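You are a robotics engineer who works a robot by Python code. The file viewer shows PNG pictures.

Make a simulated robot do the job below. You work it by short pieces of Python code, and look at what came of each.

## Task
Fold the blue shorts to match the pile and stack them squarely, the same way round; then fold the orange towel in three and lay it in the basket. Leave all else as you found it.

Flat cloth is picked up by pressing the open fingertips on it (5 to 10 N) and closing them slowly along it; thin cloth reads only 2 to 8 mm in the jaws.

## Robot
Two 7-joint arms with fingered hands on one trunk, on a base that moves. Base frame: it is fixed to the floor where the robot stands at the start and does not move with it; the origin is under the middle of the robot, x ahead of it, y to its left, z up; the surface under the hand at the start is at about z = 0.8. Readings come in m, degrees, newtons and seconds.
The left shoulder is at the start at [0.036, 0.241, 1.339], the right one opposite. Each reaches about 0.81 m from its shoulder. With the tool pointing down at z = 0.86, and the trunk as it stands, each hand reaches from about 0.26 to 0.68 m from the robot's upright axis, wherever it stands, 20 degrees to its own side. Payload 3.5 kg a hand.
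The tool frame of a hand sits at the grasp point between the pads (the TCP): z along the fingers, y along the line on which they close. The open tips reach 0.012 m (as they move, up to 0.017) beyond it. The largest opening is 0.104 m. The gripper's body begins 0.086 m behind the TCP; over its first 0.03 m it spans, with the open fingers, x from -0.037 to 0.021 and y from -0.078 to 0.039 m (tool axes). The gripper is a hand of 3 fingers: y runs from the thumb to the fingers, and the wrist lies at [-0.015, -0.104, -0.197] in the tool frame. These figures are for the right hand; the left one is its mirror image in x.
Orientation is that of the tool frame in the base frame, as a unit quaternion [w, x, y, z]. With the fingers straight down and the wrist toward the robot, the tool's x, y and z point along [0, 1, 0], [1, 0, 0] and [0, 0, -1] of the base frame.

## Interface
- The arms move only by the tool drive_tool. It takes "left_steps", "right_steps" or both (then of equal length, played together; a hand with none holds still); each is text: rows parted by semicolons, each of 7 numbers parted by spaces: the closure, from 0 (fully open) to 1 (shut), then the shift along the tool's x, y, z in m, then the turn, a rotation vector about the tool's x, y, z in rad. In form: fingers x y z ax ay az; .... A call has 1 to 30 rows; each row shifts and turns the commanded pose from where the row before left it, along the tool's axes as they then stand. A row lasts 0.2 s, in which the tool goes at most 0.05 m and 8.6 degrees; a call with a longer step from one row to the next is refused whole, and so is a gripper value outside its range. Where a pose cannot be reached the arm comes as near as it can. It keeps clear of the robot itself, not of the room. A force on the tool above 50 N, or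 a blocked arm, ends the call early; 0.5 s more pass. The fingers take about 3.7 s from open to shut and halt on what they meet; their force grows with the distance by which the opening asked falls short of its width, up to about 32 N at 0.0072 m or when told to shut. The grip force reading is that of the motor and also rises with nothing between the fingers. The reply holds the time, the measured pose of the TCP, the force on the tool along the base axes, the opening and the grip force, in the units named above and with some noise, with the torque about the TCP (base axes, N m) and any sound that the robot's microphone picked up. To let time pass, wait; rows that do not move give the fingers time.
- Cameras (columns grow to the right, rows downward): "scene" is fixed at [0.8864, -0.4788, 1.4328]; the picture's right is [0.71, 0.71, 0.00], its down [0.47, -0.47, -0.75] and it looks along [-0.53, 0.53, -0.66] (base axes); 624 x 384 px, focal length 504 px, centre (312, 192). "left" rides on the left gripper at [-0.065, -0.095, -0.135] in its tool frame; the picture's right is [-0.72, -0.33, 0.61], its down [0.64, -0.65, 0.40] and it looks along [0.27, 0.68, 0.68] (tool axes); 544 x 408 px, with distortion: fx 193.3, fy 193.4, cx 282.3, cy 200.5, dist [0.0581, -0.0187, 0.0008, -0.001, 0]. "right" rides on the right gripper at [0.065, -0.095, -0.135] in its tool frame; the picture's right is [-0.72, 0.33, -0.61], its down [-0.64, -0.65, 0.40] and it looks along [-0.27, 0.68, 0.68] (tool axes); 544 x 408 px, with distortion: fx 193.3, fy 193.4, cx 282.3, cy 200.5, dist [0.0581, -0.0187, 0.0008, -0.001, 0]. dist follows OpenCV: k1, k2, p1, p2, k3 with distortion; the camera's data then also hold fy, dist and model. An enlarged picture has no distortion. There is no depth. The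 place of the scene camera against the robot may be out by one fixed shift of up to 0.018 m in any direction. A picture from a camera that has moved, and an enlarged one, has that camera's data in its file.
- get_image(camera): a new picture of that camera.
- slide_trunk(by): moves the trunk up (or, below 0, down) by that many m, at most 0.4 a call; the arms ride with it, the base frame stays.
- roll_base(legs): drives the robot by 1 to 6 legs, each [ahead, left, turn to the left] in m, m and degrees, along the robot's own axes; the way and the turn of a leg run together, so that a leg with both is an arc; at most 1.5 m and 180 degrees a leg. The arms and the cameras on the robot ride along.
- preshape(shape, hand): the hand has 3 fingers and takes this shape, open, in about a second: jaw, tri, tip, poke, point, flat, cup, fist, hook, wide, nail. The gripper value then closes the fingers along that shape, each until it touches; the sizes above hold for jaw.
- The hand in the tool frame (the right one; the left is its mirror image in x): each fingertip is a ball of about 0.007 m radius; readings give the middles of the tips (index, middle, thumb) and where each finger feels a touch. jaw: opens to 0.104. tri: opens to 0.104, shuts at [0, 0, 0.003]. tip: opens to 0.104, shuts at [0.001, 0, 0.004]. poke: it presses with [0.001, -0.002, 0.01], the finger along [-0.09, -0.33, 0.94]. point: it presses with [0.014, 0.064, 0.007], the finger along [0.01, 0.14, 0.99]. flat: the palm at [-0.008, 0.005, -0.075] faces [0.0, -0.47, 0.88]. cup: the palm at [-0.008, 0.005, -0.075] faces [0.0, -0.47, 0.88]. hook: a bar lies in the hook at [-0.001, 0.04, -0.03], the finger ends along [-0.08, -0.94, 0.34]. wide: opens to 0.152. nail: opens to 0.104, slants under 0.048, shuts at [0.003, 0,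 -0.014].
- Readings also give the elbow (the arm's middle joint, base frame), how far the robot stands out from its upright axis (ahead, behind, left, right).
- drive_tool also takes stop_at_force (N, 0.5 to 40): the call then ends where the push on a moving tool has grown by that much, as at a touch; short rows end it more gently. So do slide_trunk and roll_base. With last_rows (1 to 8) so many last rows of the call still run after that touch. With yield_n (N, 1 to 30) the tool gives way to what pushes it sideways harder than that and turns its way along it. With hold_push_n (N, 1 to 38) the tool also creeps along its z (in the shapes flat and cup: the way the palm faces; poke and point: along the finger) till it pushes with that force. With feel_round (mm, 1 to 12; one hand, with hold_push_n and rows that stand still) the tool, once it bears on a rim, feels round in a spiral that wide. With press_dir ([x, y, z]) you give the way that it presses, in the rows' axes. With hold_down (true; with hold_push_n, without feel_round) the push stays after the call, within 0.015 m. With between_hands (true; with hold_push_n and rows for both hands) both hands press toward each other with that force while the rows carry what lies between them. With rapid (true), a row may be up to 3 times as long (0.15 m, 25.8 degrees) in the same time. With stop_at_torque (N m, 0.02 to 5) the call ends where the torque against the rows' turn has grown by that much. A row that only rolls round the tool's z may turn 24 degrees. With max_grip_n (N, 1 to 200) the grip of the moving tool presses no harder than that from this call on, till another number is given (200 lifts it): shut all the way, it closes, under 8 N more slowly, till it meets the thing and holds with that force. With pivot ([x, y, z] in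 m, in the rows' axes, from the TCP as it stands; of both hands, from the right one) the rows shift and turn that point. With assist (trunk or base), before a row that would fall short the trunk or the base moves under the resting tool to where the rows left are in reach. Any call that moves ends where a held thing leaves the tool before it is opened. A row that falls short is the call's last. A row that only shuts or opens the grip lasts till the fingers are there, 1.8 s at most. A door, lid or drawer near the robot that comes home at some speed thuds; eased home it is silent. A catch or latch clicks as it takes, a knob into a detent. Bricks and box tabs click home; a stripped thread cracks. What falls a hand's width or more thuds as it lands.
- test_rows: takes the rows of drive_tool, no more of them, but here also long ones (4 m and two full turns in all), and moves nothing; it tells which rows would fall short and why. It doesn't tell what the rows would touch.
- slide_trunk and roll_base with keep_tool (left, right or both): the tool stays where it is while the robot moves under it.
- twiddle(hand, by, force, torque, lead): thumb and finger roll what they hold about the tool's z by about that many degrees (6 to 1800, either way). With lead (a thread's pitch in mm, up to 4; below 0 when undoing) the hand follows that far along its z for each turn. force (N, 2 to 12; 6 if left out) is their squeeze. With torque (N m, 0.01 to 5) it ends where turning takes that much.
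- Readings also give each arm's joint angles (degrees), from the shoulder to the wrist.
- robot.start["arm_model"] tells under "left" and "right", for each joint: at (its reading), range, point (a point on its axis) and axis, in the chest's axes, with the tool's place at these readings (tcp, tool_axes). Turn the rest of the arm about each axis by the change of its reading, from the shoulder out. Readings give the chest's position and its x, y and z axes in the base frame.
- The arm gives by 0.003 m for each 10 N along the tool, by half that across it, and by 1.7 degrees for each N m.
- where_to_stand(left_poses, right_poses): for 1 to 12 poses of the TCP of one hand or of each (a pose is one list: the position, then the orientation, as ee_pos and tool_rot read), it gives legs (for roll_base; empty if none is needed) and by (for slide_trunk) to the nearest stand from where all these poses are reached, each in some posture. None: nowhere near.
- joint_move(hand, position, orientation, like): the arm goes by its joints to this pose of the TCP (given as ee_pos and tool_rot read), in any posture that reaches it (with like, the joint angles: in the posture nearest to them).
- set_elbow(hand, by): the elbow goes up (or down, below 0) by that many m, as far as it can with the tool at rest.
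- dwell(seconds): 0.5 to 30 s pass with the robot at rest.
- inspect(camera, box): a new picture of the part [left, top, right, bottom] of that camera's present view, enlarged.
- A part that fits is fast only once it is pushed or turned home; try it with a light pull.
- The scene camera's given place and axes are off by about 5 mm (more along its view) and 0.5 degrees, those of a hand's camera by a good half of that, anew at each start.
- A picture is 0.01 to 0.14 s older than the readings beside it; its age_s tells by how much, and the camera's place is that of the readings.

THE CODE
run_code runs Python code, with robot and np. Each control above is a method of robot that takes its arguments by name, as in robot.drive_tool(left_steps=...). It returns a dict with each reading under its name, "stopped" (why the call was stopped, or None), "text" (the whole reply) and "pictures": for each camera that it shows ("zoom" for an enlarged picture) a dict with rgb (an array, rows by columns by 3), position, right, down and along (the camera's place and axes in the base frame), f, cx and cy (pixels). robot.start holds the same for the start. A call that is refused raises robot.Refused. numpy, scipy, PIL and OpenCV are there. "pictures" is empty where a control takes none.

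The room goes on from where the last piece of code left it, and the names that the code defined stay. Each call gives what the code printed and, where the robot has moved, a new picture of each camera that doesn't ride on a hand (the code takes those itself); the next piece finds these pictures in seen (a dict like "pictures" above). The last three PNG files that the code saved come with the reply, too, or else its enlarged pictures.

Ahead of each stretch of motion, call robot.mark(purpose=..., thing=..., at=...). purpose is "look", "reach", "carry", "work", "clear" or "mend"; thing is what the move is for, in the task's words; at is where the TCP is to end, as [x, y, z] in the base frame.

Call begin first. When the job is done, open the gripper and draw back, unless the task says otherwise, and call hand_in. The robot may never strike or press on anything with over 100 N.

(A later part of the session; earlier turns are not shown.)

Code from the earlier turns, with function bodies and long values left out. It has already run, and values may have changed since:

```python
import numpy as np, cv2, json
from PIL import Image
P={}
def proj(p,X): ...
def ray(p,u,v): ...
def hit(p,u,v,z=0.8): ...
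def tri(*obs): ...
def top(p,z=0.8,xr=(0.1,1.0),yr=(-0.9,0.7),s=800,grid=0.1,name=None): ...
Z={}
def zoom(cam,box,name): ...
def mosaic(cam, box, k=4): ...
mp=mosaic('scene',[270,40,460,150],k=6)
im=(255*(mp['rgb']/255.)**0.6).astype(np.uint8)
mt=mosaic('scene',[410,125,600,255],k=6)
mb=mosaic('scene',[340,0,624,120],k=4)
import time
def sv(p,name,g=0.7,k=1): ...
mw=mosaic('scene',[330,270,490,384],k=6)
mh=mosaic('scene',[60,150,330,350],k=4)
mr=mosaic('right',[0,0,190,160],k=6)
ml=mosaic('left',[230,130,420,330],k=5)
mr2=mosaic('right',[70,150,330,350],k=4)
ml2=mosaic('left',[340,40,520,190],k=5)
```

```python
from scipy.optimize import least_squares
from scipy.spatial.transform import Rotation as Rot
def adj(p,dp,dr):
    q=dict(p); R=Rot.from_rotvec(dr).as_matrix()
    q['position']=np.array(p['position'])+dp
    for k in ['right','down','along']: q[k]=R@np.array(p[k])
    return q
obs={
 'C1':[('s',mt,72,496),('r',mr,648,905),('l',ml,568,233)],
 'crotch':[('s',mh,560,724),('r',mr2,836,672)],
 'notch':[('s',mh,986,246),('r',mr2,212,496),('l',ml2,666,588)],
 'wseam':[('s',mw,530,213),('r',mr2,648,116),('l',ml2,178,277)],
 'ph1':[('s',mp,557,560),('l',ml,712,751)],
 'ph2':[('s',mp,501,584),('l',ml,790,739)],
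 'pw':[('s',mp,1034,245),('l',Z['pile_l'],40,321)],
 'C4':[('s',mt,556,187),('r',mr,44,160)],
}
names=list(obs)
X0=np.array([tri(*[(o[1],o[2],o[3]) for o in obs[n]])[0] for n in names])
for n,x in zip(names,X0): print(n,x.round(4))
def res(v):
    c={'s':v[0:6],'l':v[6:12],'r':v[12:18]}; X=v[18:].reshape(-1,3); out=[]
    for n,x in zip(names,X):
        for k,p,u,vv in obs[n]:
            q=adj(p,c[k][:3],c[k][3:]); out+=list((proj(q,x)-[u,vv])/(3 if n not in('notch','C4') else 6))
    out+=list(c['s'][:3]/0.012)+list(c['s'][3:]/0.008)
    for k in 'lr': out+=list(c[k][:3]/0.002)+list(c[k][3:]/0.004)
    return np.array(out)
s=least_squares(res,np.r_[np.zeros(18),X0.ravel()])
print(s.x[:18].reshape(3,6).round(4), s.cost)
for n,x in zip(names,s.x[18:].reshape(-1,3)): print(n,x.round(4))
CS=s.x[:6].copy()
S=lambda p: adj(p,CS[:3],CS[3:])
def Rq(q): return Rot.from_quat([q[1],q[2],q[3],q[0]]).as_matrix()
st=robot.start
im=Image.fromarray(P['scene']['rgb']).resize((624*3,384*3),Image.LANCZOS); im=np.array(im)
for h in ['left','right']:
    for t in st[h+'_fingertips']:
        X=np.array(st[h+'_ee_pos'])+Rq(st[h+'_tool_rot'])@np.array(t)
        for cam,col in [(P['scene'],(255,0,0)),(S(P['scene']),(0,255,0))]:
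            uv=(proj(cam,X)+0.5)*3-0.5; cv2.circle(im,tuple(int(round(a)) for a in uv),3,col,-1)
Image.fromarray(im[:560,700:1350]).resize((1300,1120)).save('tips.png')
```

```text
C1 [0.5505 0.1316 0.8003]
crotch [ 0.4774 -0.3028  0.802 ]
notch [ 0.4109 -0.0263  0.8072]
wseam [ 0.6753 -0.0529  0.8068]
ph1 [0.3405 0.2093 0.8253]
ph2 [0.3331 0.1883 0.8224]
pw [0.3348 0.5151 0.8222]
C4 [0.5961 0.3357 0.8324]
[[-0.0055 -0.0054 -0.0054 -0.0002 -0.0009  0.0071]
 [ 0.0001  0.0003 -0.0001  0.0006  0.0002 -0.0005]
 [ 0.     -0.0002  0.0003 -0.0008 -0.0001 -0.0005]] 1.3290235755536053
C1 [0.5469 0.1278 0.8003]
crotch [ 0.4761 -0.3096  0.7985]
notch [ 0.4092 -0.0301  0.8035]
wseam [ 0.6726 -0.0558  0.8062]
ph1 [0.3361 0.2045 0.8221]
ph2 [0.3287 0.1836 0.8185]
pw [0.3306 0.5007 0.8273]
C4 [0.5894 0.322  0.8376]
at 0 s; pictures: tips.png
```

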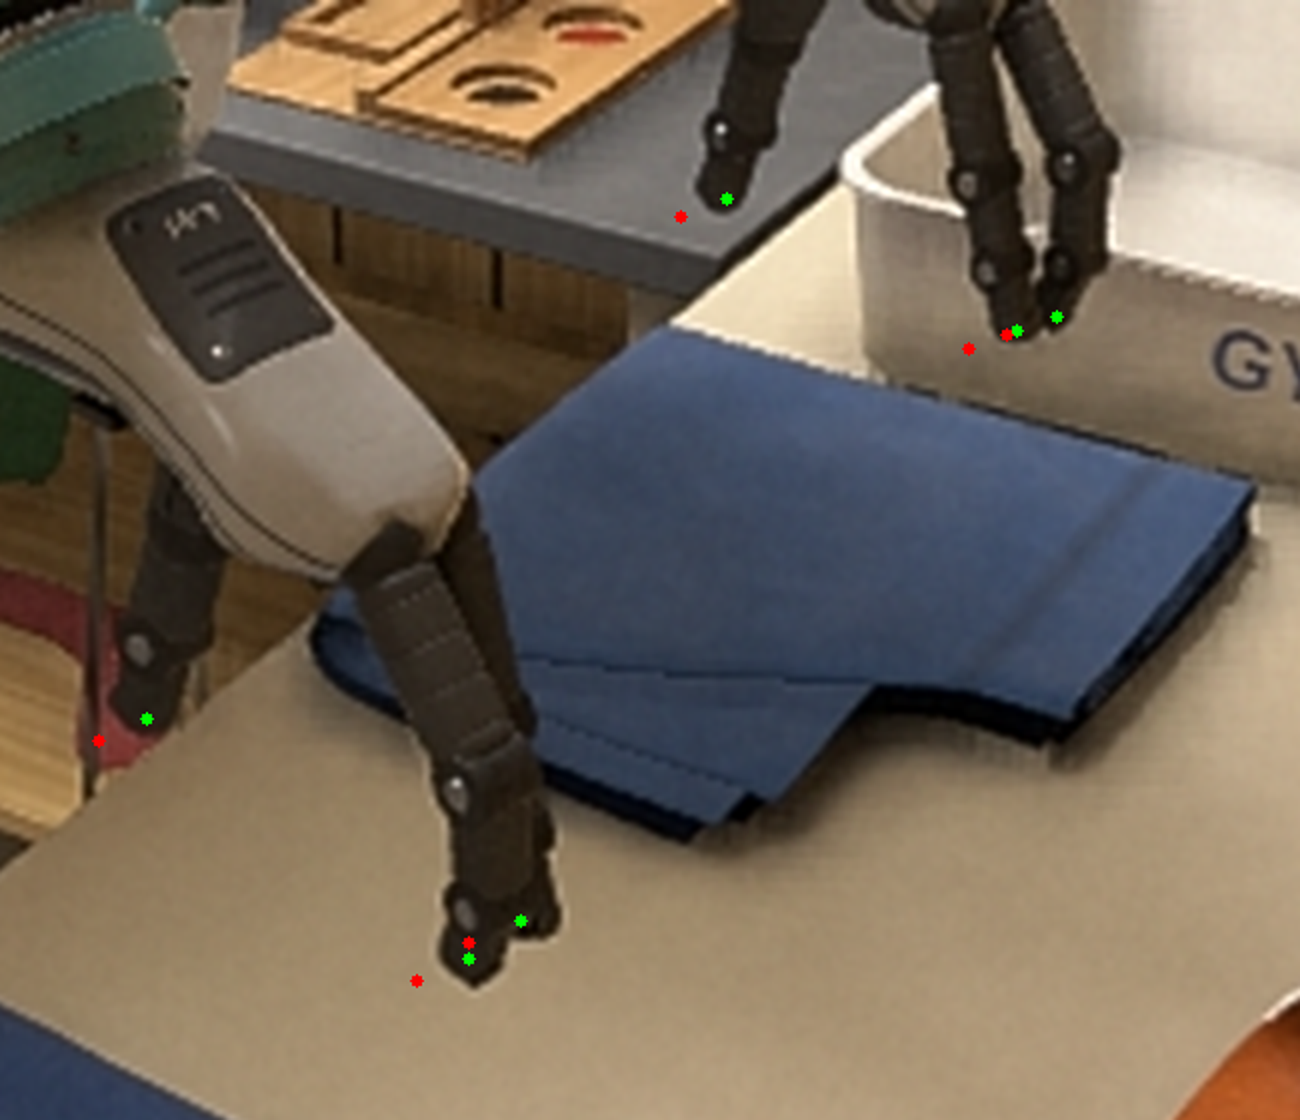

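```python
sc=S(P['scene'])
# table edges
e=[hit(sc,u/2,v/2,0.798) for u,v in [(0,672),(200,510),(420,322)]]+[hit(S(mb),20,218,0.798),hit(S(mb),130,124,0.798)]
e=np.array(e); print(e.round(3))
k=np.polyfit(e[:,1],e[:,0],1); print(k,np.degrees(np.arctan(-k[0])))
f=np.array([hit(sc,u/2,v/2,0.798) for u,v in [(1166,768),(1247,350)]]+[hit(P['right'],u/2,v/2,0.798) for u,v in [(170,0),(360,143),(595,319)]]+[hit(P['left'],u/2,v/2,0.798) for u,v in [(765,5),(600,228)]])
k2=np.polyfit(f[:,1],f[:,0],1); print(f.round(3),k2,np.degrees(np.arctan(-k2[0])))
TH=np.radians(13.2)
RT=Rot.from_euler('z',TH).as_matrix()
T2B=lambda v: np.asarray(v,float)@RT.T
B2T=lambda v: np.asarray(v,float)@RT
print(B2T(e).round(3)); print(B2T(f).round(3))
def ttop(p,z=0.8,ar=(0.1,0.95),lr=(-0.85,0.8),s=800,grid=0.1,name=None,g=0.7,marks=None):
    a_=ar[1]-np.arange(int((ar[1]-ar[0])*s))/s
    l_=lr[1]-np.arange(int((lr[1]-lr[0])*s))/s
    L,A=np.meshgrid(l_,a_)
    uv=proj(p,T2B(np.stack([A,L,np.full_like(A,z)],-1)))
    uv=np.nan_to_num(uv,nan=-10).astype(np.float32)
    im=cv2.remap(p['rgb'],uv[...,0],uv[...,1],cv2.INTER_CUBIC)
    im=(255*(im/255.)**g).astype(np.uint8)
    if grid:
        ov=im.copy()
        for x in np.arange(np.ceil(ar[0]/grid)*grid,ar[1],grid):
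            r=int(round((ar[1]-x)*s)); cv2.line(ov,(0,r),(im.shape[1],r),(0,255,0),1)
            for I in (im,ov): cv2.putText(I,f'{x:.2f}',(2,r-2),0,0.45,(255,255,0),1)
        for y in np.arange(np.ceil(lr[0]/grid)*grid,lr[1],grid):
            c=int(round((lr[1]-y)*s)); cv2.line(ov,(c,0),(c,im.shape[0]),(0,255,0),1)
            for I in (im,ov): cv2.putText(I,f'{y:.2f}',(c+2,12),0,0.45,(255,255,0),1)
        im=cv2.addWeighted(im,0.75,ov,0.25,0)
    if marks is not None:
        for poly in marks:
            pts=np.array([[(lr[1]-q[1])*s,(ar[1]-q[0])*s] for q in poly]).round().astype(np.int32)
            if len(pts)==1: cv2.circle(im,tuple(int(a) for a in pts[0]),4,(255,0,0),1)
            else: cv2.polylines(im,[pts],True,(255,0,0),1)
    if name: Image.fromarray(im).save(name)
    return im
a=ttop(sc,0.801,name='tt_s.png'); 
b=ttop(S(mp),0.826,ar=(0.1,0.55),lr=(0.0,0.55),s=2000,grid=0.05,name='tt_pile.png',g=0.55)
ttop(P['right'],0.801,name='tt_r.png')
H=lambda p,u,v,z: B2T(hit(p,u,v,z)).round(4)
for n,(u,v,z) in dict(waistL=(1034,245,.827),waistR=(849,479,.827),foldL=(450,87,.827),foldR=(98,376,.825),hem=(557,560,.822),hem2=(501,584,.815),hem2b=(467,605,.80),waistRb=(822,511,.812)).items(): print(n,H(S(mp),u,v,z))
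for n,(u,v,z) in dict(hemLo=(686,67,.806),hemLi=(255,448,.803),hemRi=(118,568,.803),crotch=(560,724,.80)).items(): print(n,H(S(mh),u,v,z))
print('waistL',H(S(mw),683,280,.812))
```

```text
[[ 0.282 -0.517  0.798]
 [ 0.239 -0.343  0.798]
 [ 0.161 -0.063  0.798]
 [ 0.033  0.482  0.798]
 [-0.013  0.652  0.798]]
[-0.2507172  0.1510499] 14.074912006842956
[[ 0.897  0.003  0.798]
 [ 0.768  0.489  0.798]
 [ 0.795  0.406  0.798]
 [ 0.842  0.212  0.798]
 [ 0.942 -0.18   0.798]
 [ 0.978 -0.301  0.798]
 [ 0.875  0.093  0.798]] [-0.2609575   0.89807653] 14.625591268815016
[[ 0.156 -0.568  0.798]
 [ 0.155 -0.388  0.798]
 [ 0.142 -0.098  0.798]
 [ 0.142  0.461  0.798]
 [ 0.136  0.638  0.798]]
[[ 0.874 -0.202  0.798]
 [ 0.859  0.3    0.798]
 [ 0.867  0.214  0.798]
 [ 0.868  0.014  0.798]
 [ 0.877 -0.39   0.798]
 [ 0.883 -0.517  0.798]
 [ 0.873 -0.11   0.798]]
waistL [0.436  0.4127 0.827 ]
waistR [0.4419 0.2166 0.827 ]
foldL [0.17  0.409 0.827]
foldR [0.1727 0.1337 0.825 ]
hem [0.3739 0.1226 0.822 ]
hem2 [0.3598 0.1084 0.815 ]
hem2b [0.3463 0.1098 0.8   ]
waistRb [0.4345 0.2142 0.812 ]
hemLo [ 0.198  -0.0967  0.806 ]
hemLi [ 0.2041 -0.3802  0.803 ]
hemRi [ 0.2059 -0.4498  0.803 ]
crotch [ 0.3934 -0.4108  0.8   ]
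waistL [ 0.682  -0.2107  0.812 ]
at 0 s; pictures: tt_s.png, tt_pile.png, tt_r.png
```

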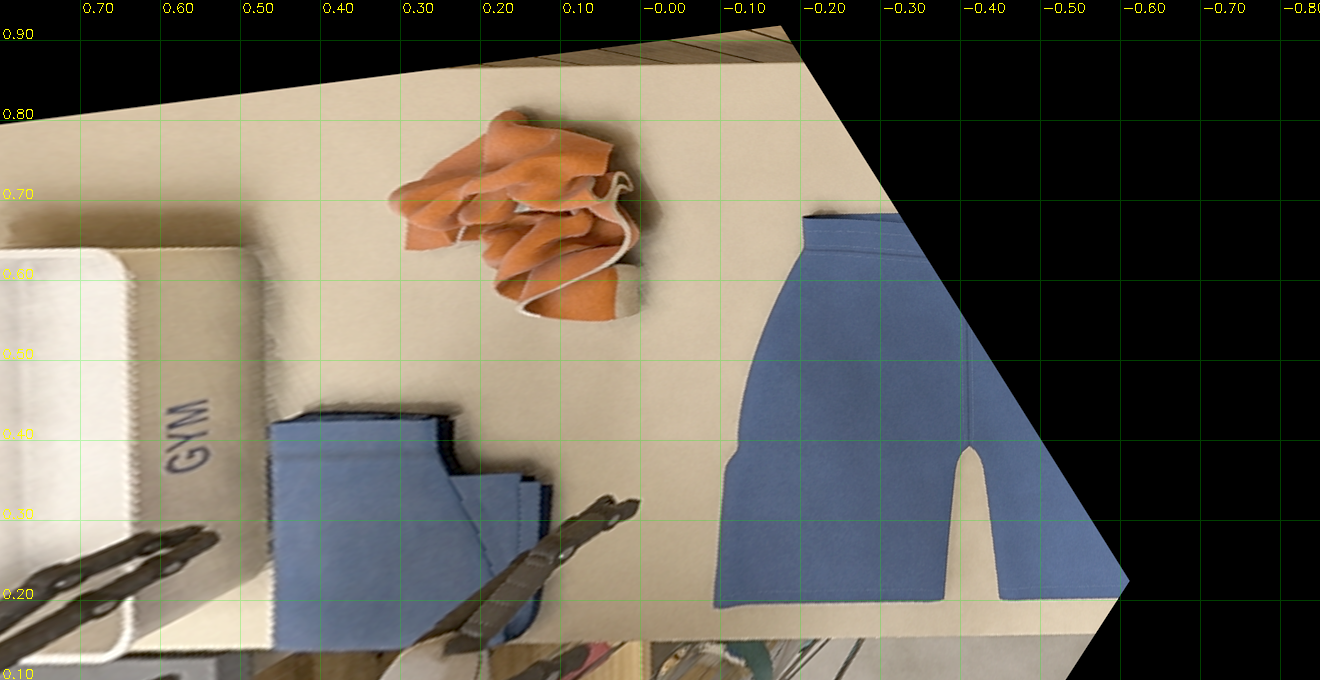

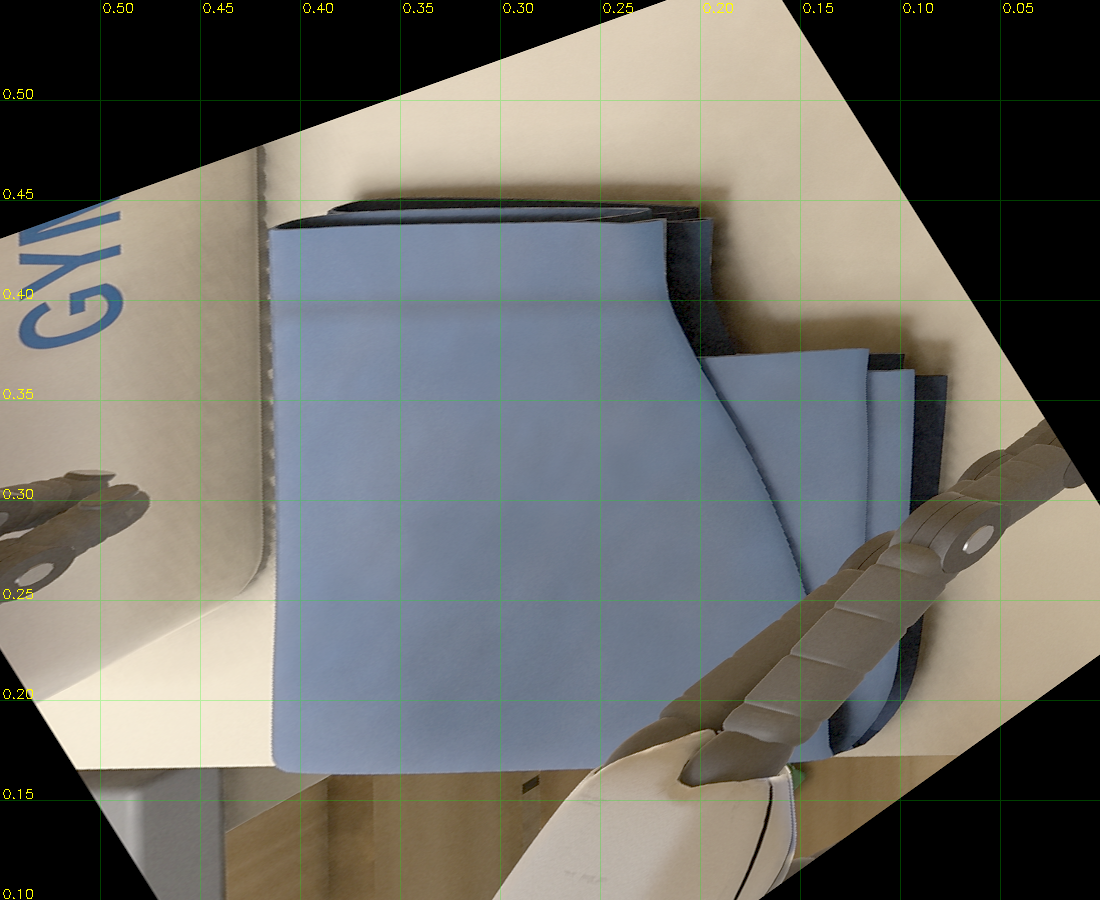

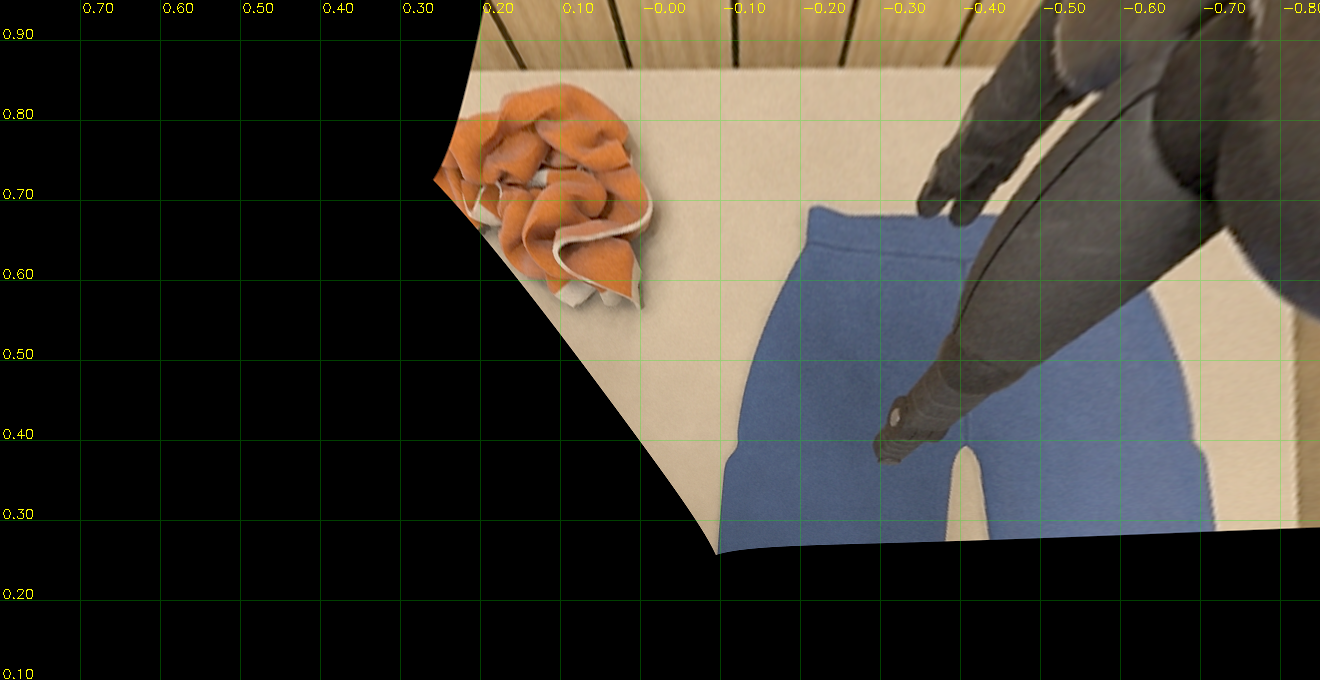

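```python
TH=np.radians(14.2)
RT=Rot.from_euler('z',TH).as_matrix()
AM=robot.start['arm_model']
def fk(h,q):
    m=AM[h]; R=np.eye(3); t=np.zeros(3); pts=[]; axs=[]
    for i in range(7):
        p=R@np.array(m['point'][i])+t; a=R@np.array(m['axis'][i]); a/=np.linalg.norm(a)
        pts.append(p); axs.append(a)
        Ri=Rot.from_rotvec(a*np.radians(q[i]-m['at'][i])).as_matrix()
        R=Ri@R; t=Ri@(t-p)+p
    return R@np.array(m['tcp'])+t, R@np.array(m['tool_axes']).T, np.array(pts), np.array(axs)
def ik(h,p,R,q0,it=60,w=0.3):
    m=AM[h]; lo,hi=np.array(m['range']).T; q=np.array(q0,float)
    for _ in range(it):
        x,Rx,pts,axs=fk(h,q)
        e=np.r_[p-x,w*Rot.from_matrix(R@Rx.T).as_rotvec()]
        if np.linalg.norm(e)<2e-4: break
        J=np.r_[np.cross(axs,x-pts).T,w*axs.T]
        free=np.ones(7,bool)
        for _ in range(3):
            Jf=J*free
            dq=np.degrees(Jf.T@np.linalg.solve(Jf@Jf.T+1e-4*np.eye(6),e))
            bad=((q>=hi-2)&(dq>0))|((q<=lo+2)&(dq<0))
            if not bad.any(): break
            free&=~bad
        dq*=min(1,15/np.abs(dq).max()) if np.abs(dq).max()>0 else 1
        q=np.clip(q+dq,lo+2,hi-2)
    return q,np.linalg.norm(e[:3]),np.degrees(np.linalg.norm(e[3:])/w)
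ST={k:v for k,v in robot.start.items() if k not in('pictures','arm_model')}
for h in ['left','right']:
    x,R,pts,_=fk(h,ST[h+'_joint angles']); C=np.array(ST['chest axes']).T
    print(C@x+ST['chest position'],ST[h+'_ee_pos']); print((pts@C.T+ST['chest position']).round(3))
R0=np.array([[0,1,0],[1,0,0],[0,0,-1.]])
def ori(yaw,pitch=0,roll=0):
    # table-frame orientation: yaw of thumb->fingers line (deg, left +), pitch>0: fingers point toward +y_tool (forward), roll>0: fingers point to tool x (left)
    return Rot.from_euler('z',yaw,degrees=True).as_matrix()@R0@Rot.from_euler('x',-pitch,degrees=True).as_matrix()@Rot.from_euler('y',roll,degrees=True).as_matrix()
print(ori(0,30)[:,2],ori(0,0,30)[:,2])
def quat(R):
    q=Rot.from_matrix(R).as_quat(); return [q[3],q[0],q[1],q[2]]
def pose(p,R): return [float(a) for a in list(T2B(p))+quat(RT@R)]
print(robot.where_to_stand(left_poses=[pose([0.66,-0.24,0.81],ori(0)),pose([0.66,-0.59,0.81],ori(0))],right_poses=[pose([0.22,-0.12,0.81],ori(60)),pose([0.22,-0.70,0.81],ori(0))]))
print(robot.where_to_stand(right_poses=[pose([0.66,-0.24,0.81],ori(0)),pose([0.66,-0.59,0.81],ori(0))],left_poses=[pose([0.22,-0.12,0.81],ori(0)),pose([0.22,-0.70,0.81],ori(-60))]))
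```

```text
[0.35273679 0.20805656 1.02897753] [0.3527, 0.2083, 1.0287]
[[0.036 0.174 1.339]
 [0.036 0.24  1.339]
 [0.035 0.271 1.254]
 [0.059 0.335 1.053]
 [0.135 0.3   1.095]
 [0.248 0.223 1.226]
 [0.281 0.223 1.182]]
[ 0.45815001 -0.11511078  1.03655907] [0.4581, -0.1153, 1.0363]
[[ 0.036 -0.174  1.339]
 [ 0.036 -0.24   1.339]
 [ 0.077 -0.267  1.263]
 [ 0.195 -0.312  1.092]
 [ 0.261 -0.254  1.124]
 [ 0.354 -0.13   1.234]
 [ 0.387 -0.13   1.19 ]]
[ 0.5        0.        -0.8660254] [ 0.         0.5       -0.8660254]
{'stopped': None, 'text': 'legs: [[0.15, -0.375, 0.0], [0.0, 0.0, -90.0]]\nby: -0.1', 'legs': [[0.15, -0.375, 0.0], [0.0, 0.0, -90.0]], 'by': -0.1, 'pictures': {}}
{'stopped': None, 'text': 'legs: None\nby: None', 'legs': None, 'by': None, 'pictures': {}}
at 0 s; pictures: scene
```

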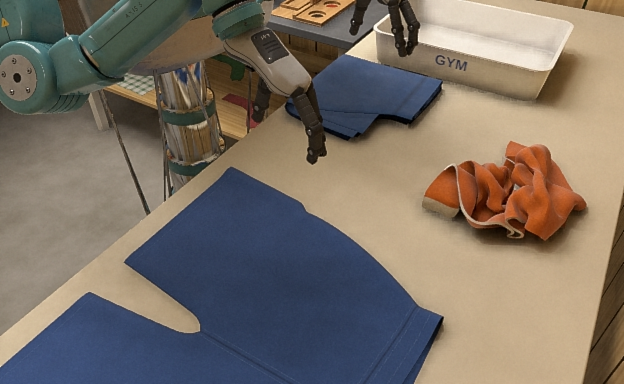

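```python
mbd=mosaic('scene',[0,0,330,250],k=3); 
im=(255*(mbd['rgb']/255.)**0.6).astype(np.uint8)
q=S(mbd)
for z in [0.4,0.6,0.8,1.0]:
    for r,col in [(0.07,(0,255,0)),(0.14,(255,0,0))]:
        c=np.array([[r*np.cos(t),r*np.sin(t),z] for t in np.linspace(0,6.283,50)])
        cv2.polylines(im,[proj(q,c).round().astype(np.int32)],True,col,1)
Image.fromarray(im).save('body.png')
```

```text
at 0 s; pictures: body.png
```

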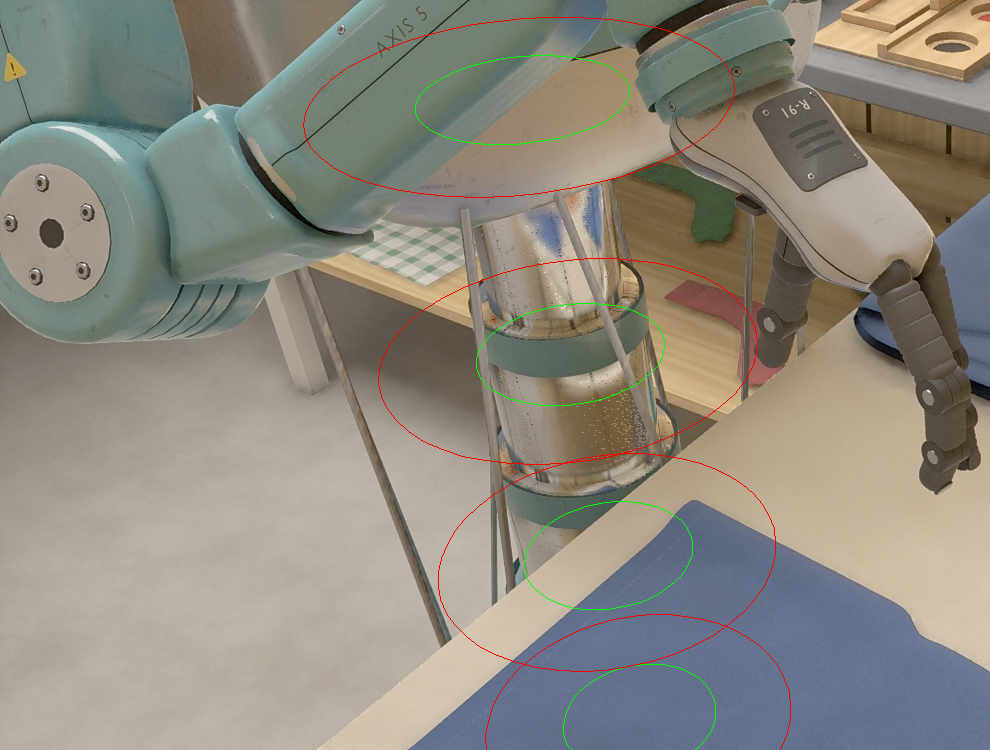

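```python
from scipy.spatial.transform import Slerp
def upd(r):
    for k,v in r.items():
        if k not in('pictures',): ST[k]=v
    return r
def cur(h):
    return B2T(ST[h+'_ee_pos']), RT.T@Rq(ST[h+'_tool_rot'])
def rows_from(p0,R_0,seq):
    out=[];p=np.array(p0);R=R_0
    for (g,p1,R1) in seq:
        d=R.T@(np.array(p1)-p); rv=Rot.from_matrix(R.T@R1).as_rotvec()
        out.append(' '.join([f'{g:.3f}']+[f'{x:.5f}' for x in list(d)+list(rv)]))
        p=np.array(p1);R=R1
    return '; '.join(out)
def stand():
    x,y,hd=ST['robot x, y, heading']; t=B2T([x,y,0]); return np.array([t[0],t[1],hd-np.degrees(TH)])
def virt(st_,dz,p,R):
    # pose (table frame) as seen from virtual stand st_ with trunk change dz -> equivalent pose for the present stand
    s0=stand(); Rz=Rot.from_euler('z',s0[2]-st_[2],degrees=True).as_matrix()
    q=Rz@(np.array(p,float)-[st_[0],st_[1],0])+[s0[0],s0[1],-dz]
    return q,Rz@R
def vtest(st_,dz,L=None,Rr=None):
    kw={}
    for h,seq in (('left',L),('right',Rr)):
        if seq: kw[h+'_steps']=rows_from(*cur(h),[(0,)+virt(st_,dz,p,R) for p,R in seq])
    return robot.test_rows(**kw)
print(stand())
for st_ in [(-0.08,0.0,-40),(-0.08,-0.08,-35),(-0.05,-0.05,-30),(-0.1,-0.1,-45)]:
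    for yr in [20,60]:
        r=vtest(st_,-0.15,[([0.64,-0.24,0.92],ori(-30)),([0.64,-0.24,0.81],ori(-30))],[([0.24,-0.12,0.92],ori(yr)),([0.24,-0.12,0.81],ori(yr))])
        print(st_,yr,r['text'])
print(r.keys())
```

```text
[-7.00785645e-04  8.99388392e-04 -1.42000000e+01]
(-0.08, 0.0, -40) 20 left hand would fall short: row 2 (row 2: the arm is stretched; short by 0.034 m and 0.0 degrees; the last pose is in reach with the trunk moved by -0.15 m; with assist the robot looks for a place from which the rows are in reach)
left fingertips at the last pose, as now bent (base frame): [[0.763, 0.284, 0.957], [0.761, 0.301, 0.956], [0.647, 0.269, 0.958]]
right fingertips at the last pose, as now bent (base frame): [[0.345, 0.168, 0.957], [0.36, 0.16, 0.956], [0.292, 0.063, 0.958]]
(-0.08, 0.0, -40) 60 left hand would fall short: row 2 (row 2: the arm is stretched; short by 0.032 m and 0.0 degrees; the last pose is in reach with the trunk moved by -0.15 m; with assist the robot looks for a place from which the rows are in reach)
left fingertips at the last pose, as now bent (base frame): [[0.763, 0.284, 0.957], [0.761, 0.301, 0.956], [0.647, 0.269, 0.958]]
right fingertips at the last pose, as now bent (base frame): [[0.305, 0.171, 0.957], [0.322, 0.174, 0.956], [0.332, 0.056, 0.958]]
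(-0.08, -0.08, -35) 20 every row is in reach
left fingertips at the last pose, as now bent (base frame): [[0.739, 0.282, 0.957], [0.739, 0.299, 0.956], [0.622, 0.277, 0.958]]
right fingertips at the last pose, as now bent (base frame): [[0.312, 0.202, 0.957], [0.327, 0.193, 0.956], [0.25, 0.103, 0.958]]
(-0.08, -0.08, -35) 60 every row is in reach
left fingertips at the last pose, as now bent (base frame): [[0.739, 0.282, 0.957], [0.739, 0.299, 0.956], [0.622, 0.277, 0.958]]
right fingertips at the last pose, as now bent (base frame): [[0.273, 0.209, 0.957], [0.29, 0.211, 0.956], [0.289, 0.093, 0.958]]
(-0.05, -0.05, -30) 20 right hand would fall short: row 1, 2 (row 1: the arm would meet the robot's body; short by 0.045 m and 8.0 degrees; another posture of the arm reaches the last pose; with assist the robot looks for a place from which the rows are in reach)
left fingertips at the last pose, as now bent (base frame): [[0.75, 0.175, 0.957], [0.751, 0.192, 0.956], [0.633, 0.181, 0.958]]
right fingertips at the last pose, as now bent (base frame): [[0.318, 0.133, 0.957], [0.332, 0.123, 0.956], [0.247, 0.04, 0.958]]
(-0.05, -0.05, -30) 60 every row is in reach
left fingertips at the last pose, as now bent (base frame): [[0.75, 0.175, 0.957], [0.751, 0.192, 0.956], [0.633, 0.181, 0.958]]
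right fingertips at the last pose, as now bent (base frame): [[0.279, 0.143, 0.957], [0.296, 0.144, 0.956], [0.285, 0.026, 0.958]]
(-0.1, -0.1, -45) 20 every row is in reach
left fingertips at the last pose, as now bent (base frame): [[0.679, 0.434, 0.957], [0.676, 0.451, 0.956], [0.564, 0.41, 0.958]]
right fingertips at the last pose, as now bent (base frame): [[0.273, 0.282, 0.957], [0.288, 0.276, 0.956], [0.229, 0.173, 0.958]]
(-0.1, -0.1, -45) 60 every row is in reach
left fingertips at the last pose, as now bent (base frame): [[0.679, 0.434, 0.957], [0.676, 0.451, 0.956], [0.564, 0.41, 0.958]]
right fingertips at the last pose, as now bent (base frame): [[0.233, 0.281, 0.957], [0.249, 0.287, 0.956], [0.269, 0.17, 0.958]]
dict_keys(['stopped', 'text', 'every row is in reach', 'left fingertips at the last pose, as now bent (base frame)', 'right fingertips at the last pose, as now bent (base frame)', 'pictures'])
at 0 s; pictures: scene
```

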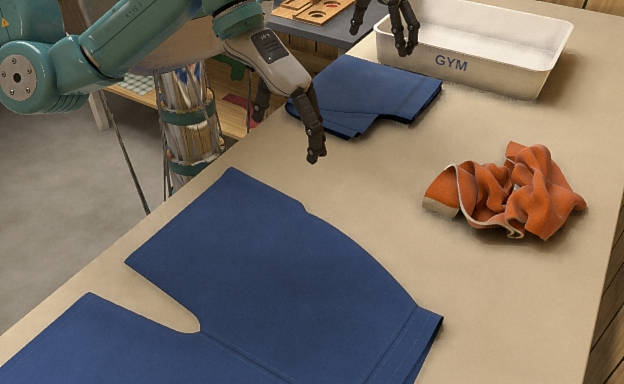

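```python
def short(r,h):
    t=[x for x in r['text'].split('\n') if x.startswith(h+' hand')]
    if not t: return 'ok'
    import re
    m=re.search(r'\(row \d+: (.*?); short by ([\d.]+) m and ([\d.]+)',t[0])
    return (m.group(1)[-14:]+' '+m.group(2)+' '+m.group(3)+(' alt' if 'another posture' in t[0] else '')) if m else t[0]
t0=time.time()
for st_ in [(-0.03,-0.05,-25),(-0.04,-0.1,-35),(-0.05,-0.05,-45),(-0.06,0.05,-55),(-0.07,0.12,-65)]:
    out=[]
    for (yl,rl),(yr,rr) in zip([(-90,0),(-90,15),(-65,10),(-45,0)],[(90,0),(70,0),(-90,0),(-60,0)]):
        r=vtest(st_,-0.17,[([0.65,-0.25,0.92],ori(yl,0,rl)),([0.65,-0.25,0.81],ori(yl,0,rl))],None)
        r2=vtest(st_,-0.17,None,[([0.225,-0.135,0.92],ori(yr,0,rr)),([0.225,-0.135,0.81],ori(yr,0,rr))])
        print(st_,'L',yl,rl,short(r,'left'),'| R',yr,short(r2,'right'))
print(time.time()-t0)
```

```text
(-0.03, -0.05, -25) L -90 0 m is stretched 0.043 7.0 | R 90 ok
(-0.03, -0.05, -25) L -90 15 m is stretched 0.008 1.0 | R 70 ok
(-0.03, -0.05, -25) L -65 10 m is stretched 0.073 0.0 | R -90  the shoulder) 0.022 6.0
(-0.03, -0.05, -25) L -45 0 m is stretched 0.073 0.0 | R -60 e robot's body 0.053 7.0
(-0.04, -0.1, -35) L -90 0 m is stretched 0.098 0.0 | R 90 ok
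(-0.04, -0.1, -35) L -90 15 ok | R 70 ok
(-0.04, -0.1, -35) L -65 10 ok | R -90  the other arm 0.099 17.0
(-0.04, -0.1, -35) L -45 0 ok | R -60 e robot's body 0.103 8.0
(-0.05, -0.05, -45) L -90 0 m is stretched 0.042 0.0 | R 90 ok
(-0.05, -0.05, -45) L -90 15 ok | R 70 ok
(-0.05, -0.05, -45) L -65 10 ok | R -90  the other arm 0.101 14.0
(-0.05, -0.05, -45) L -45 0 ok | R -60 e robot's body 0.072 3.0
(-0.06, 0.05, -55) L -90 0 m is stretched 0.01 1.0 | R 90 ok
(-0.06, 0.05, -55) L -90 15 ok | R 70 ok
(-0.06, 0.05, -55) L -65 10 ok | R -90  the other arm 0.067 8.0
(-0.06, 0.05, -55) L -45 0 ok | R -60  the other arm 0.033 1.0
(-0.07, 0.12, -65) L -90 0 m is stretched 0.022 1.0 | R 90  the shoulder) 0.043 0.0
(-0.07, 0.12, -65) L -90 15 ok | R 70 ok
(-0.07, 0.12, -65) L -65 10 ok | R -90  the other arm 0.072 6.0
(-0.07, 0.12, -65) L -45 0 ok | R -60  the other arm 0.051 1.0
5.557051420211792
at 0 s; pictures: scene
```

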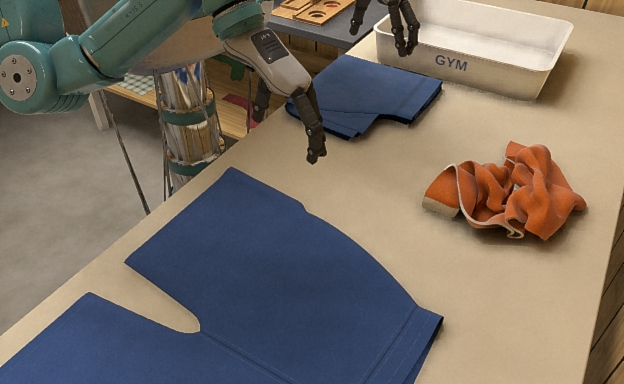

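```python
def leg_to(t):
    s0=stand(); th=np.radians(t[2]-s0[2]); d=np.array([t[0]-s0[0],t[1]-s0[1]])
    c,s_=np.cos(np.radians(s0[2])+th/2),np.sin(np.radians(s0[2])+th/2)
    v=np.array([c*d[0]+s_*d[1],-s_*d[0]+c*d[1]])/np.sinc(th/2/np.pi)
    return [float(v[0]),float(v[1]),float(np.degrees(th))]
def rep(r=None):
    if r is not None:
        upd(r); print('stopped:',r.get('stopped'),' t=',r.get('time'))
        ex=[x for x in r['text'].split('\n') if not any(x.startswith(k) for k in ['time','left_','right_','trunk','robot x','stands','chest'])]
        if ex: print(ex)
    for h in ['left','right']:
        p,R=cur(h)
        print(h,p.round(4),'z',R[:,2].round(2),'y',R[:,1].round(2),'w',ST[h+'_width'],'gf',ST[h+'_finger_force'],'F',B2T(ST[h+'_ft_force']).round(1),'elb',B2T(ST[h+'_elbow']).round(2),'q',np.round(ST[h+'_joint angles']).astype(int))
    print('stand',stand().round(3),'chest',B2T(ST['chest position']).round(3),np.round(ST['chest axes'][2],3),ST['stands out'])
def mark(purpose,thing,p): robot.mark(purpose=purpose,thing=thing,at=[float(a) for a in T2B(p)])
def cam(c):
    p=robot.get_image(camera=c)['pictures'][c]
    return S(p) if c=='scene' else p
mark('reach','blue shorts',[0.65,-0.25,0.81])
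lg=leg_to((-0.05,-0.10,-40)); print(lg)
r=robot.roll_base(legs=[lg]); rep(r); print(r['text'])
pl=cam('left'); pr=cam('right'); sv(pl,'l.png',0.8,2); sv(pr,'r.png',0.8,2)
ttop(pr,0.801,name='tt_r.png',lr=(-1.0,0.2),ar=(0.0,0.9),s=1000)
```

```text
[0.0020950661409100523, -0.11323417795705583, -25.8]
stopped: None  t= 2.2
left [ 0.3561 -0.1649  1.0286] z [ 0.  0. -1.] y [ 0.77 -0.64  0.  ] w 0.1037 gf 0.1 F [ 0.8 -0.  -0.1] elb [0.21 0.12 1.05] q [   2   20  -14  143    6 -101   24]
right [ 0.2313 -0.4816  1.0364] z [ 0.  0. -1.] y [ 0.77 -0.64  0.  ] w 0.1037 gf 0.0 F [-0.  -0.1  0.1] elb [-0.1  -0.47  1.09] q [  31   17  -38  117    8 -100   41]
stand [ -0.048  -0.098 -39.4  ] chest [-0.036 -0.111  1.34 ] [ 0.041 -0.019  0.999] [0.53, 0.24, 0.4, 0.38]
time: 2.2
left_ee_pos: [0.3857, -0.0725, 1.0286]
left_tool_rot: [0.0, 0.845, 0.534, 0.0]
left_ft_force: [0.8, 0.2, -0.1]
left_wrist_torque: [-0.01, 0.11, -0.05]
left_width: 0.1037
left_finger_force: 0.1
left_shape: jaw
left_fingertips: [[-0.0057, 0.0583, 0.0028], [0.0117, 0.0593, 0.0041], [-0.0002, -0.0596, 0.0017]]
left_joint angles: [1.6, 19.6, -13.9, 142.7, 6.4, -100.9, 24.3]
left_elbow: [0.175, 0.168, 1.053]
right_ee_pos: [0.3424, -0.4101, 1.0364]
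right_tool_rot: [0.0, 0.845, 0.535, 0.0]
right_ft_force: [0.0, -0.1, 0.1]
right_wrist_torque: [0.02, -0.01, 0.02]
right_width: 0.1037
right_finger_force: 0.0
right_shape: jaw
right_fingertips: [[0.0063, 0.058, 0.003], [-0.0105, 0.0586, 0.0037], [-0.0009, -0.0589, 0.0023]]
right_joint angles: [30.8, 17.0, -37.5, 117.0, 8.0, -99.5, 41.3]
right_elbow: [0.02, -0.475, 1.092]
trunk travel left (down, up): [-0.434, 0.32]
robot x, y, heading: [-0.0221, -0.1069, -25.2]
stands out: [0.53, 0.24, 0.4, 0.38]
chest position: [-0.0074, -0.1166, 1.3403]
chest axes: [[0.9026, -0.428, -0.0453], [0.4284, 0.9036, -0.0004], [0.0411, -0.0191, 0.999]]
at 2 s; pictures: scene, l.png, r.png, tt_r.png
```

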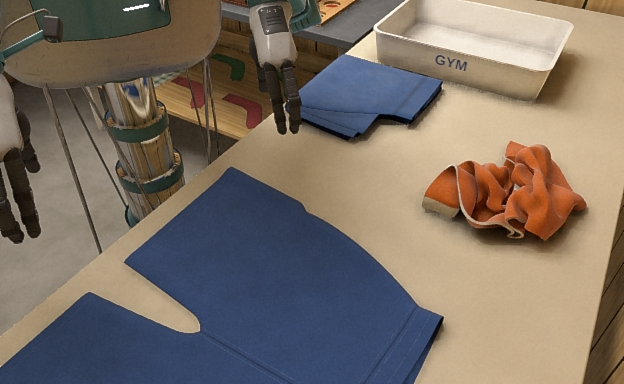

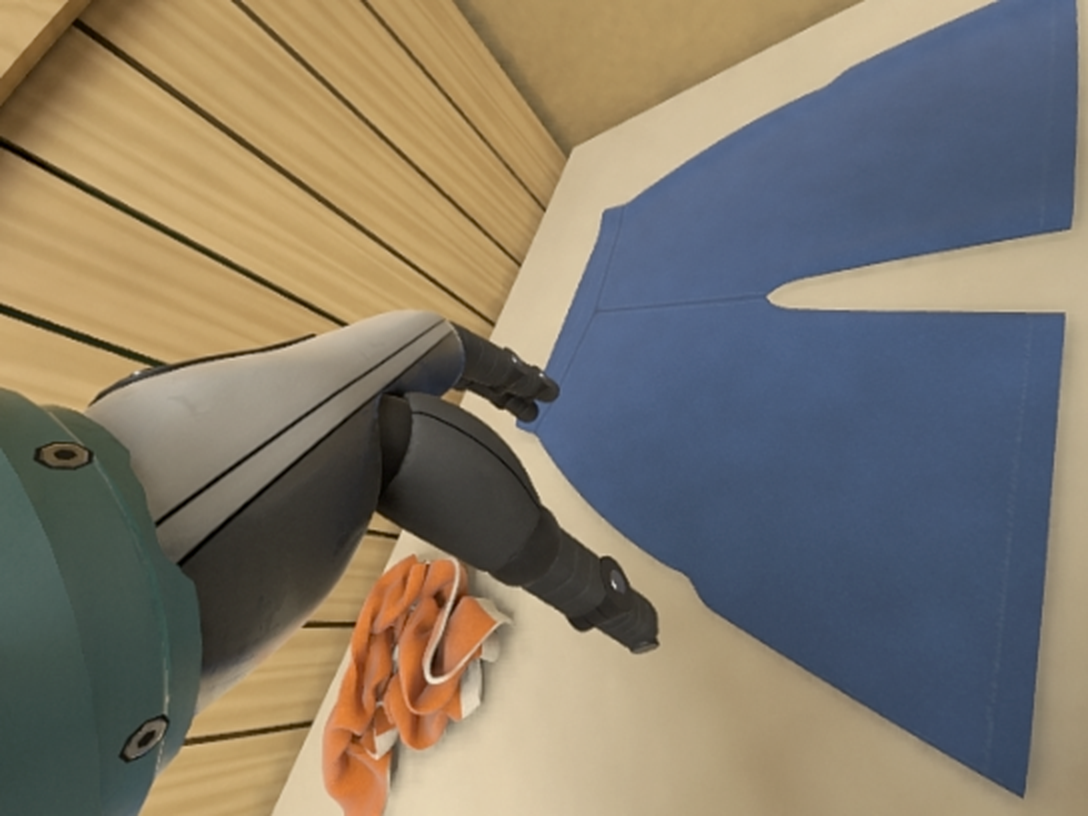

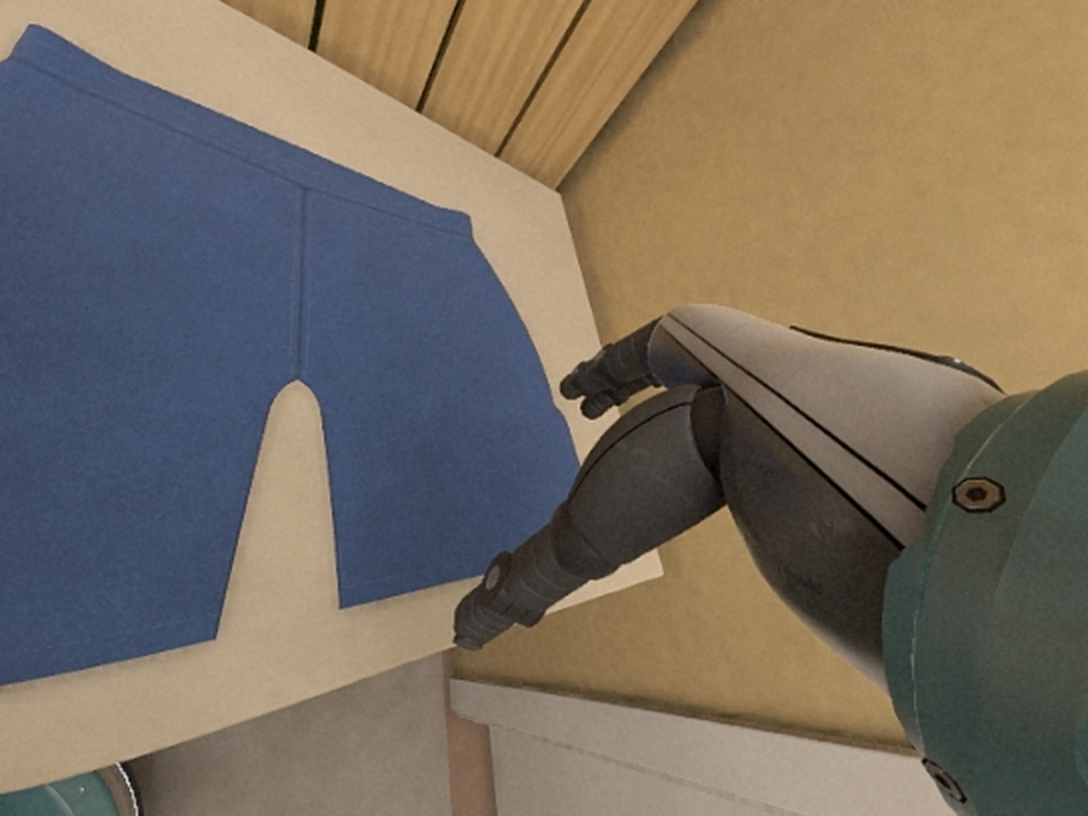

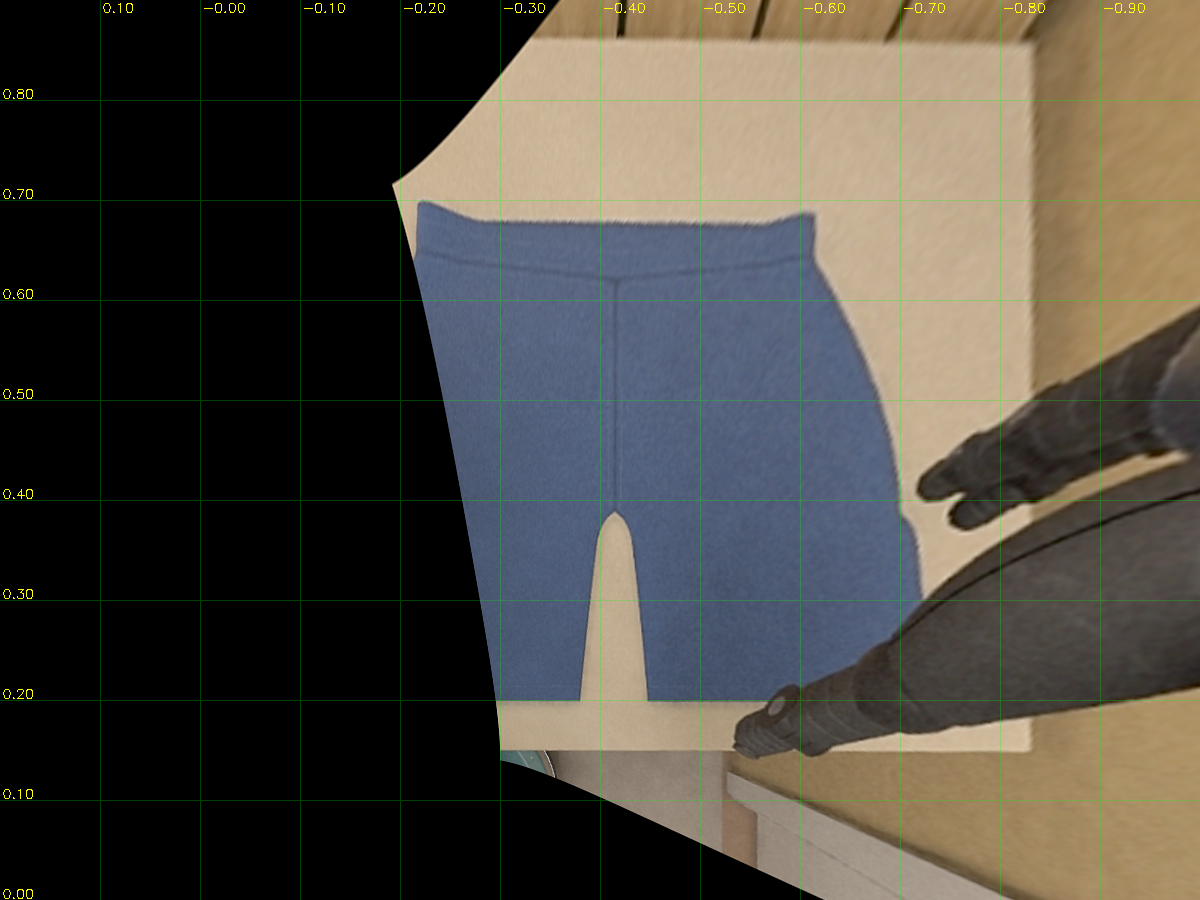

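```python
ttop(pl,0.802,name='tt_l.png',lr=(-0.9,0.3),ar=(0.0,0.9),s=1000)
print('skirting',H(pr,450/2,800/2,0),H(pr,443/2,660/2,0))
print('base rim',H(pr,140/2,800/2,0.2),H(pr,140/2,800/2,0.3))
for st_ in [(-0.048,-0.098,-39.4),(-0.05,0.0,-50),(-0.05,0.05,-55),(-0.05,0.10,-60),(-0.05,0.05,-65),(-0.06,0.15,-65),(-0.07,0.05,-75)]:
    for (yl,rl),(yr,rr) in [((-70,10),(-90,10)),((-70,10),(-70,10)),((-70,10),(-45,0))]:
        r=vtest(st_,-0.17,[([0.65,-0.25,0.92],ori(yl,0,rl)),([0.65,-0.25,0.81],ori(yl,0,rl))],[([0.225,-0.135,0.92],ori(yr,0,rr)),([0.225,-0.135,0.81],ori(yr,0,rr))])
        print(st_,'L',yl,rl,short(r,'left'),'| R',yr,short(r,'right'))
```

```text
skirting [-0.2564 -0.8436  0.    ] [ 0.0176 -0.8488  0.    ]
base rim [ 0.014 -0.326  0.2  ] [ 0.0332 -0.3308  0.3   ]
(-0.048, -0.098, -39.4) L -70 10 ok | R -90 e robot's body 0.101 15.0
(-0.048, -0.098, -39.4) L -70 10 ok | R -70 e robot's body 0.136 12.0
(-0.048, -0.098, -39.4) L -70 10 ok | R -45 e robot's body 0.122 2.0
(-0.05, 0.0, -50) L -70 10 ok | R -90  the shoulder) 0.006 1.0
(-0.05, 0.0, -50) L -70 10 ok | R -70 e robot's body 0.059 4.0
(-0.05, 0.0, -50) L -70 10 ok | R -45 e robot's body 0.031 1.0
(-0.05, 0.05, -55) L -70 10 ok | R -90 ok
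(-0.05, 0.05, -55) L -70 10 ok | R -70 ok
(-0.05, 0.05, -55) L -70 10 ok | R -45 ok
(-0.05, 0.1, -60) L -70 10 ok | R -90 ok
(-0.05, 0.1, -60) L -70 10 ok | R -70 ok
(-0.05, 0.1, -60) L -70 10 ok | R -45 ok
(-0.05, 0.05, -65) L -70 10 ok | R -90  the shoulder) 0.016 1.0
(-0.05, 0.05, -65) L -70 10 ok | R -70 e robot's body 0.058 0.0
(-0.05, 0.05, -65) L -70 10 ok | R -45 ok
(-0.06, 0.15, -65) L -70 10 m is stretched 0.02 0.0 | R -90 ok
(-0.06, 0.15, -65) L -70 10 m is stretched 0.02 0.0 | R -70 ok
(-0.06, 0.15, -65) L -70 10 m is stretched 0.02 0.0 | R -45 ok
(-0.07, 0.05, -75) L -70 10 ok | R -90  the shoulder) 0.067 3.0
(-0.07, 0.05, -75) L -70 10 ok | R -70  the shoulder) 0.03 1.0
(-0.07, 0.05, -75) L -70 10 ok | R -45  the shoulder) 0.017 1.0
at 2 s; pictures: scene, tt_l.png
```

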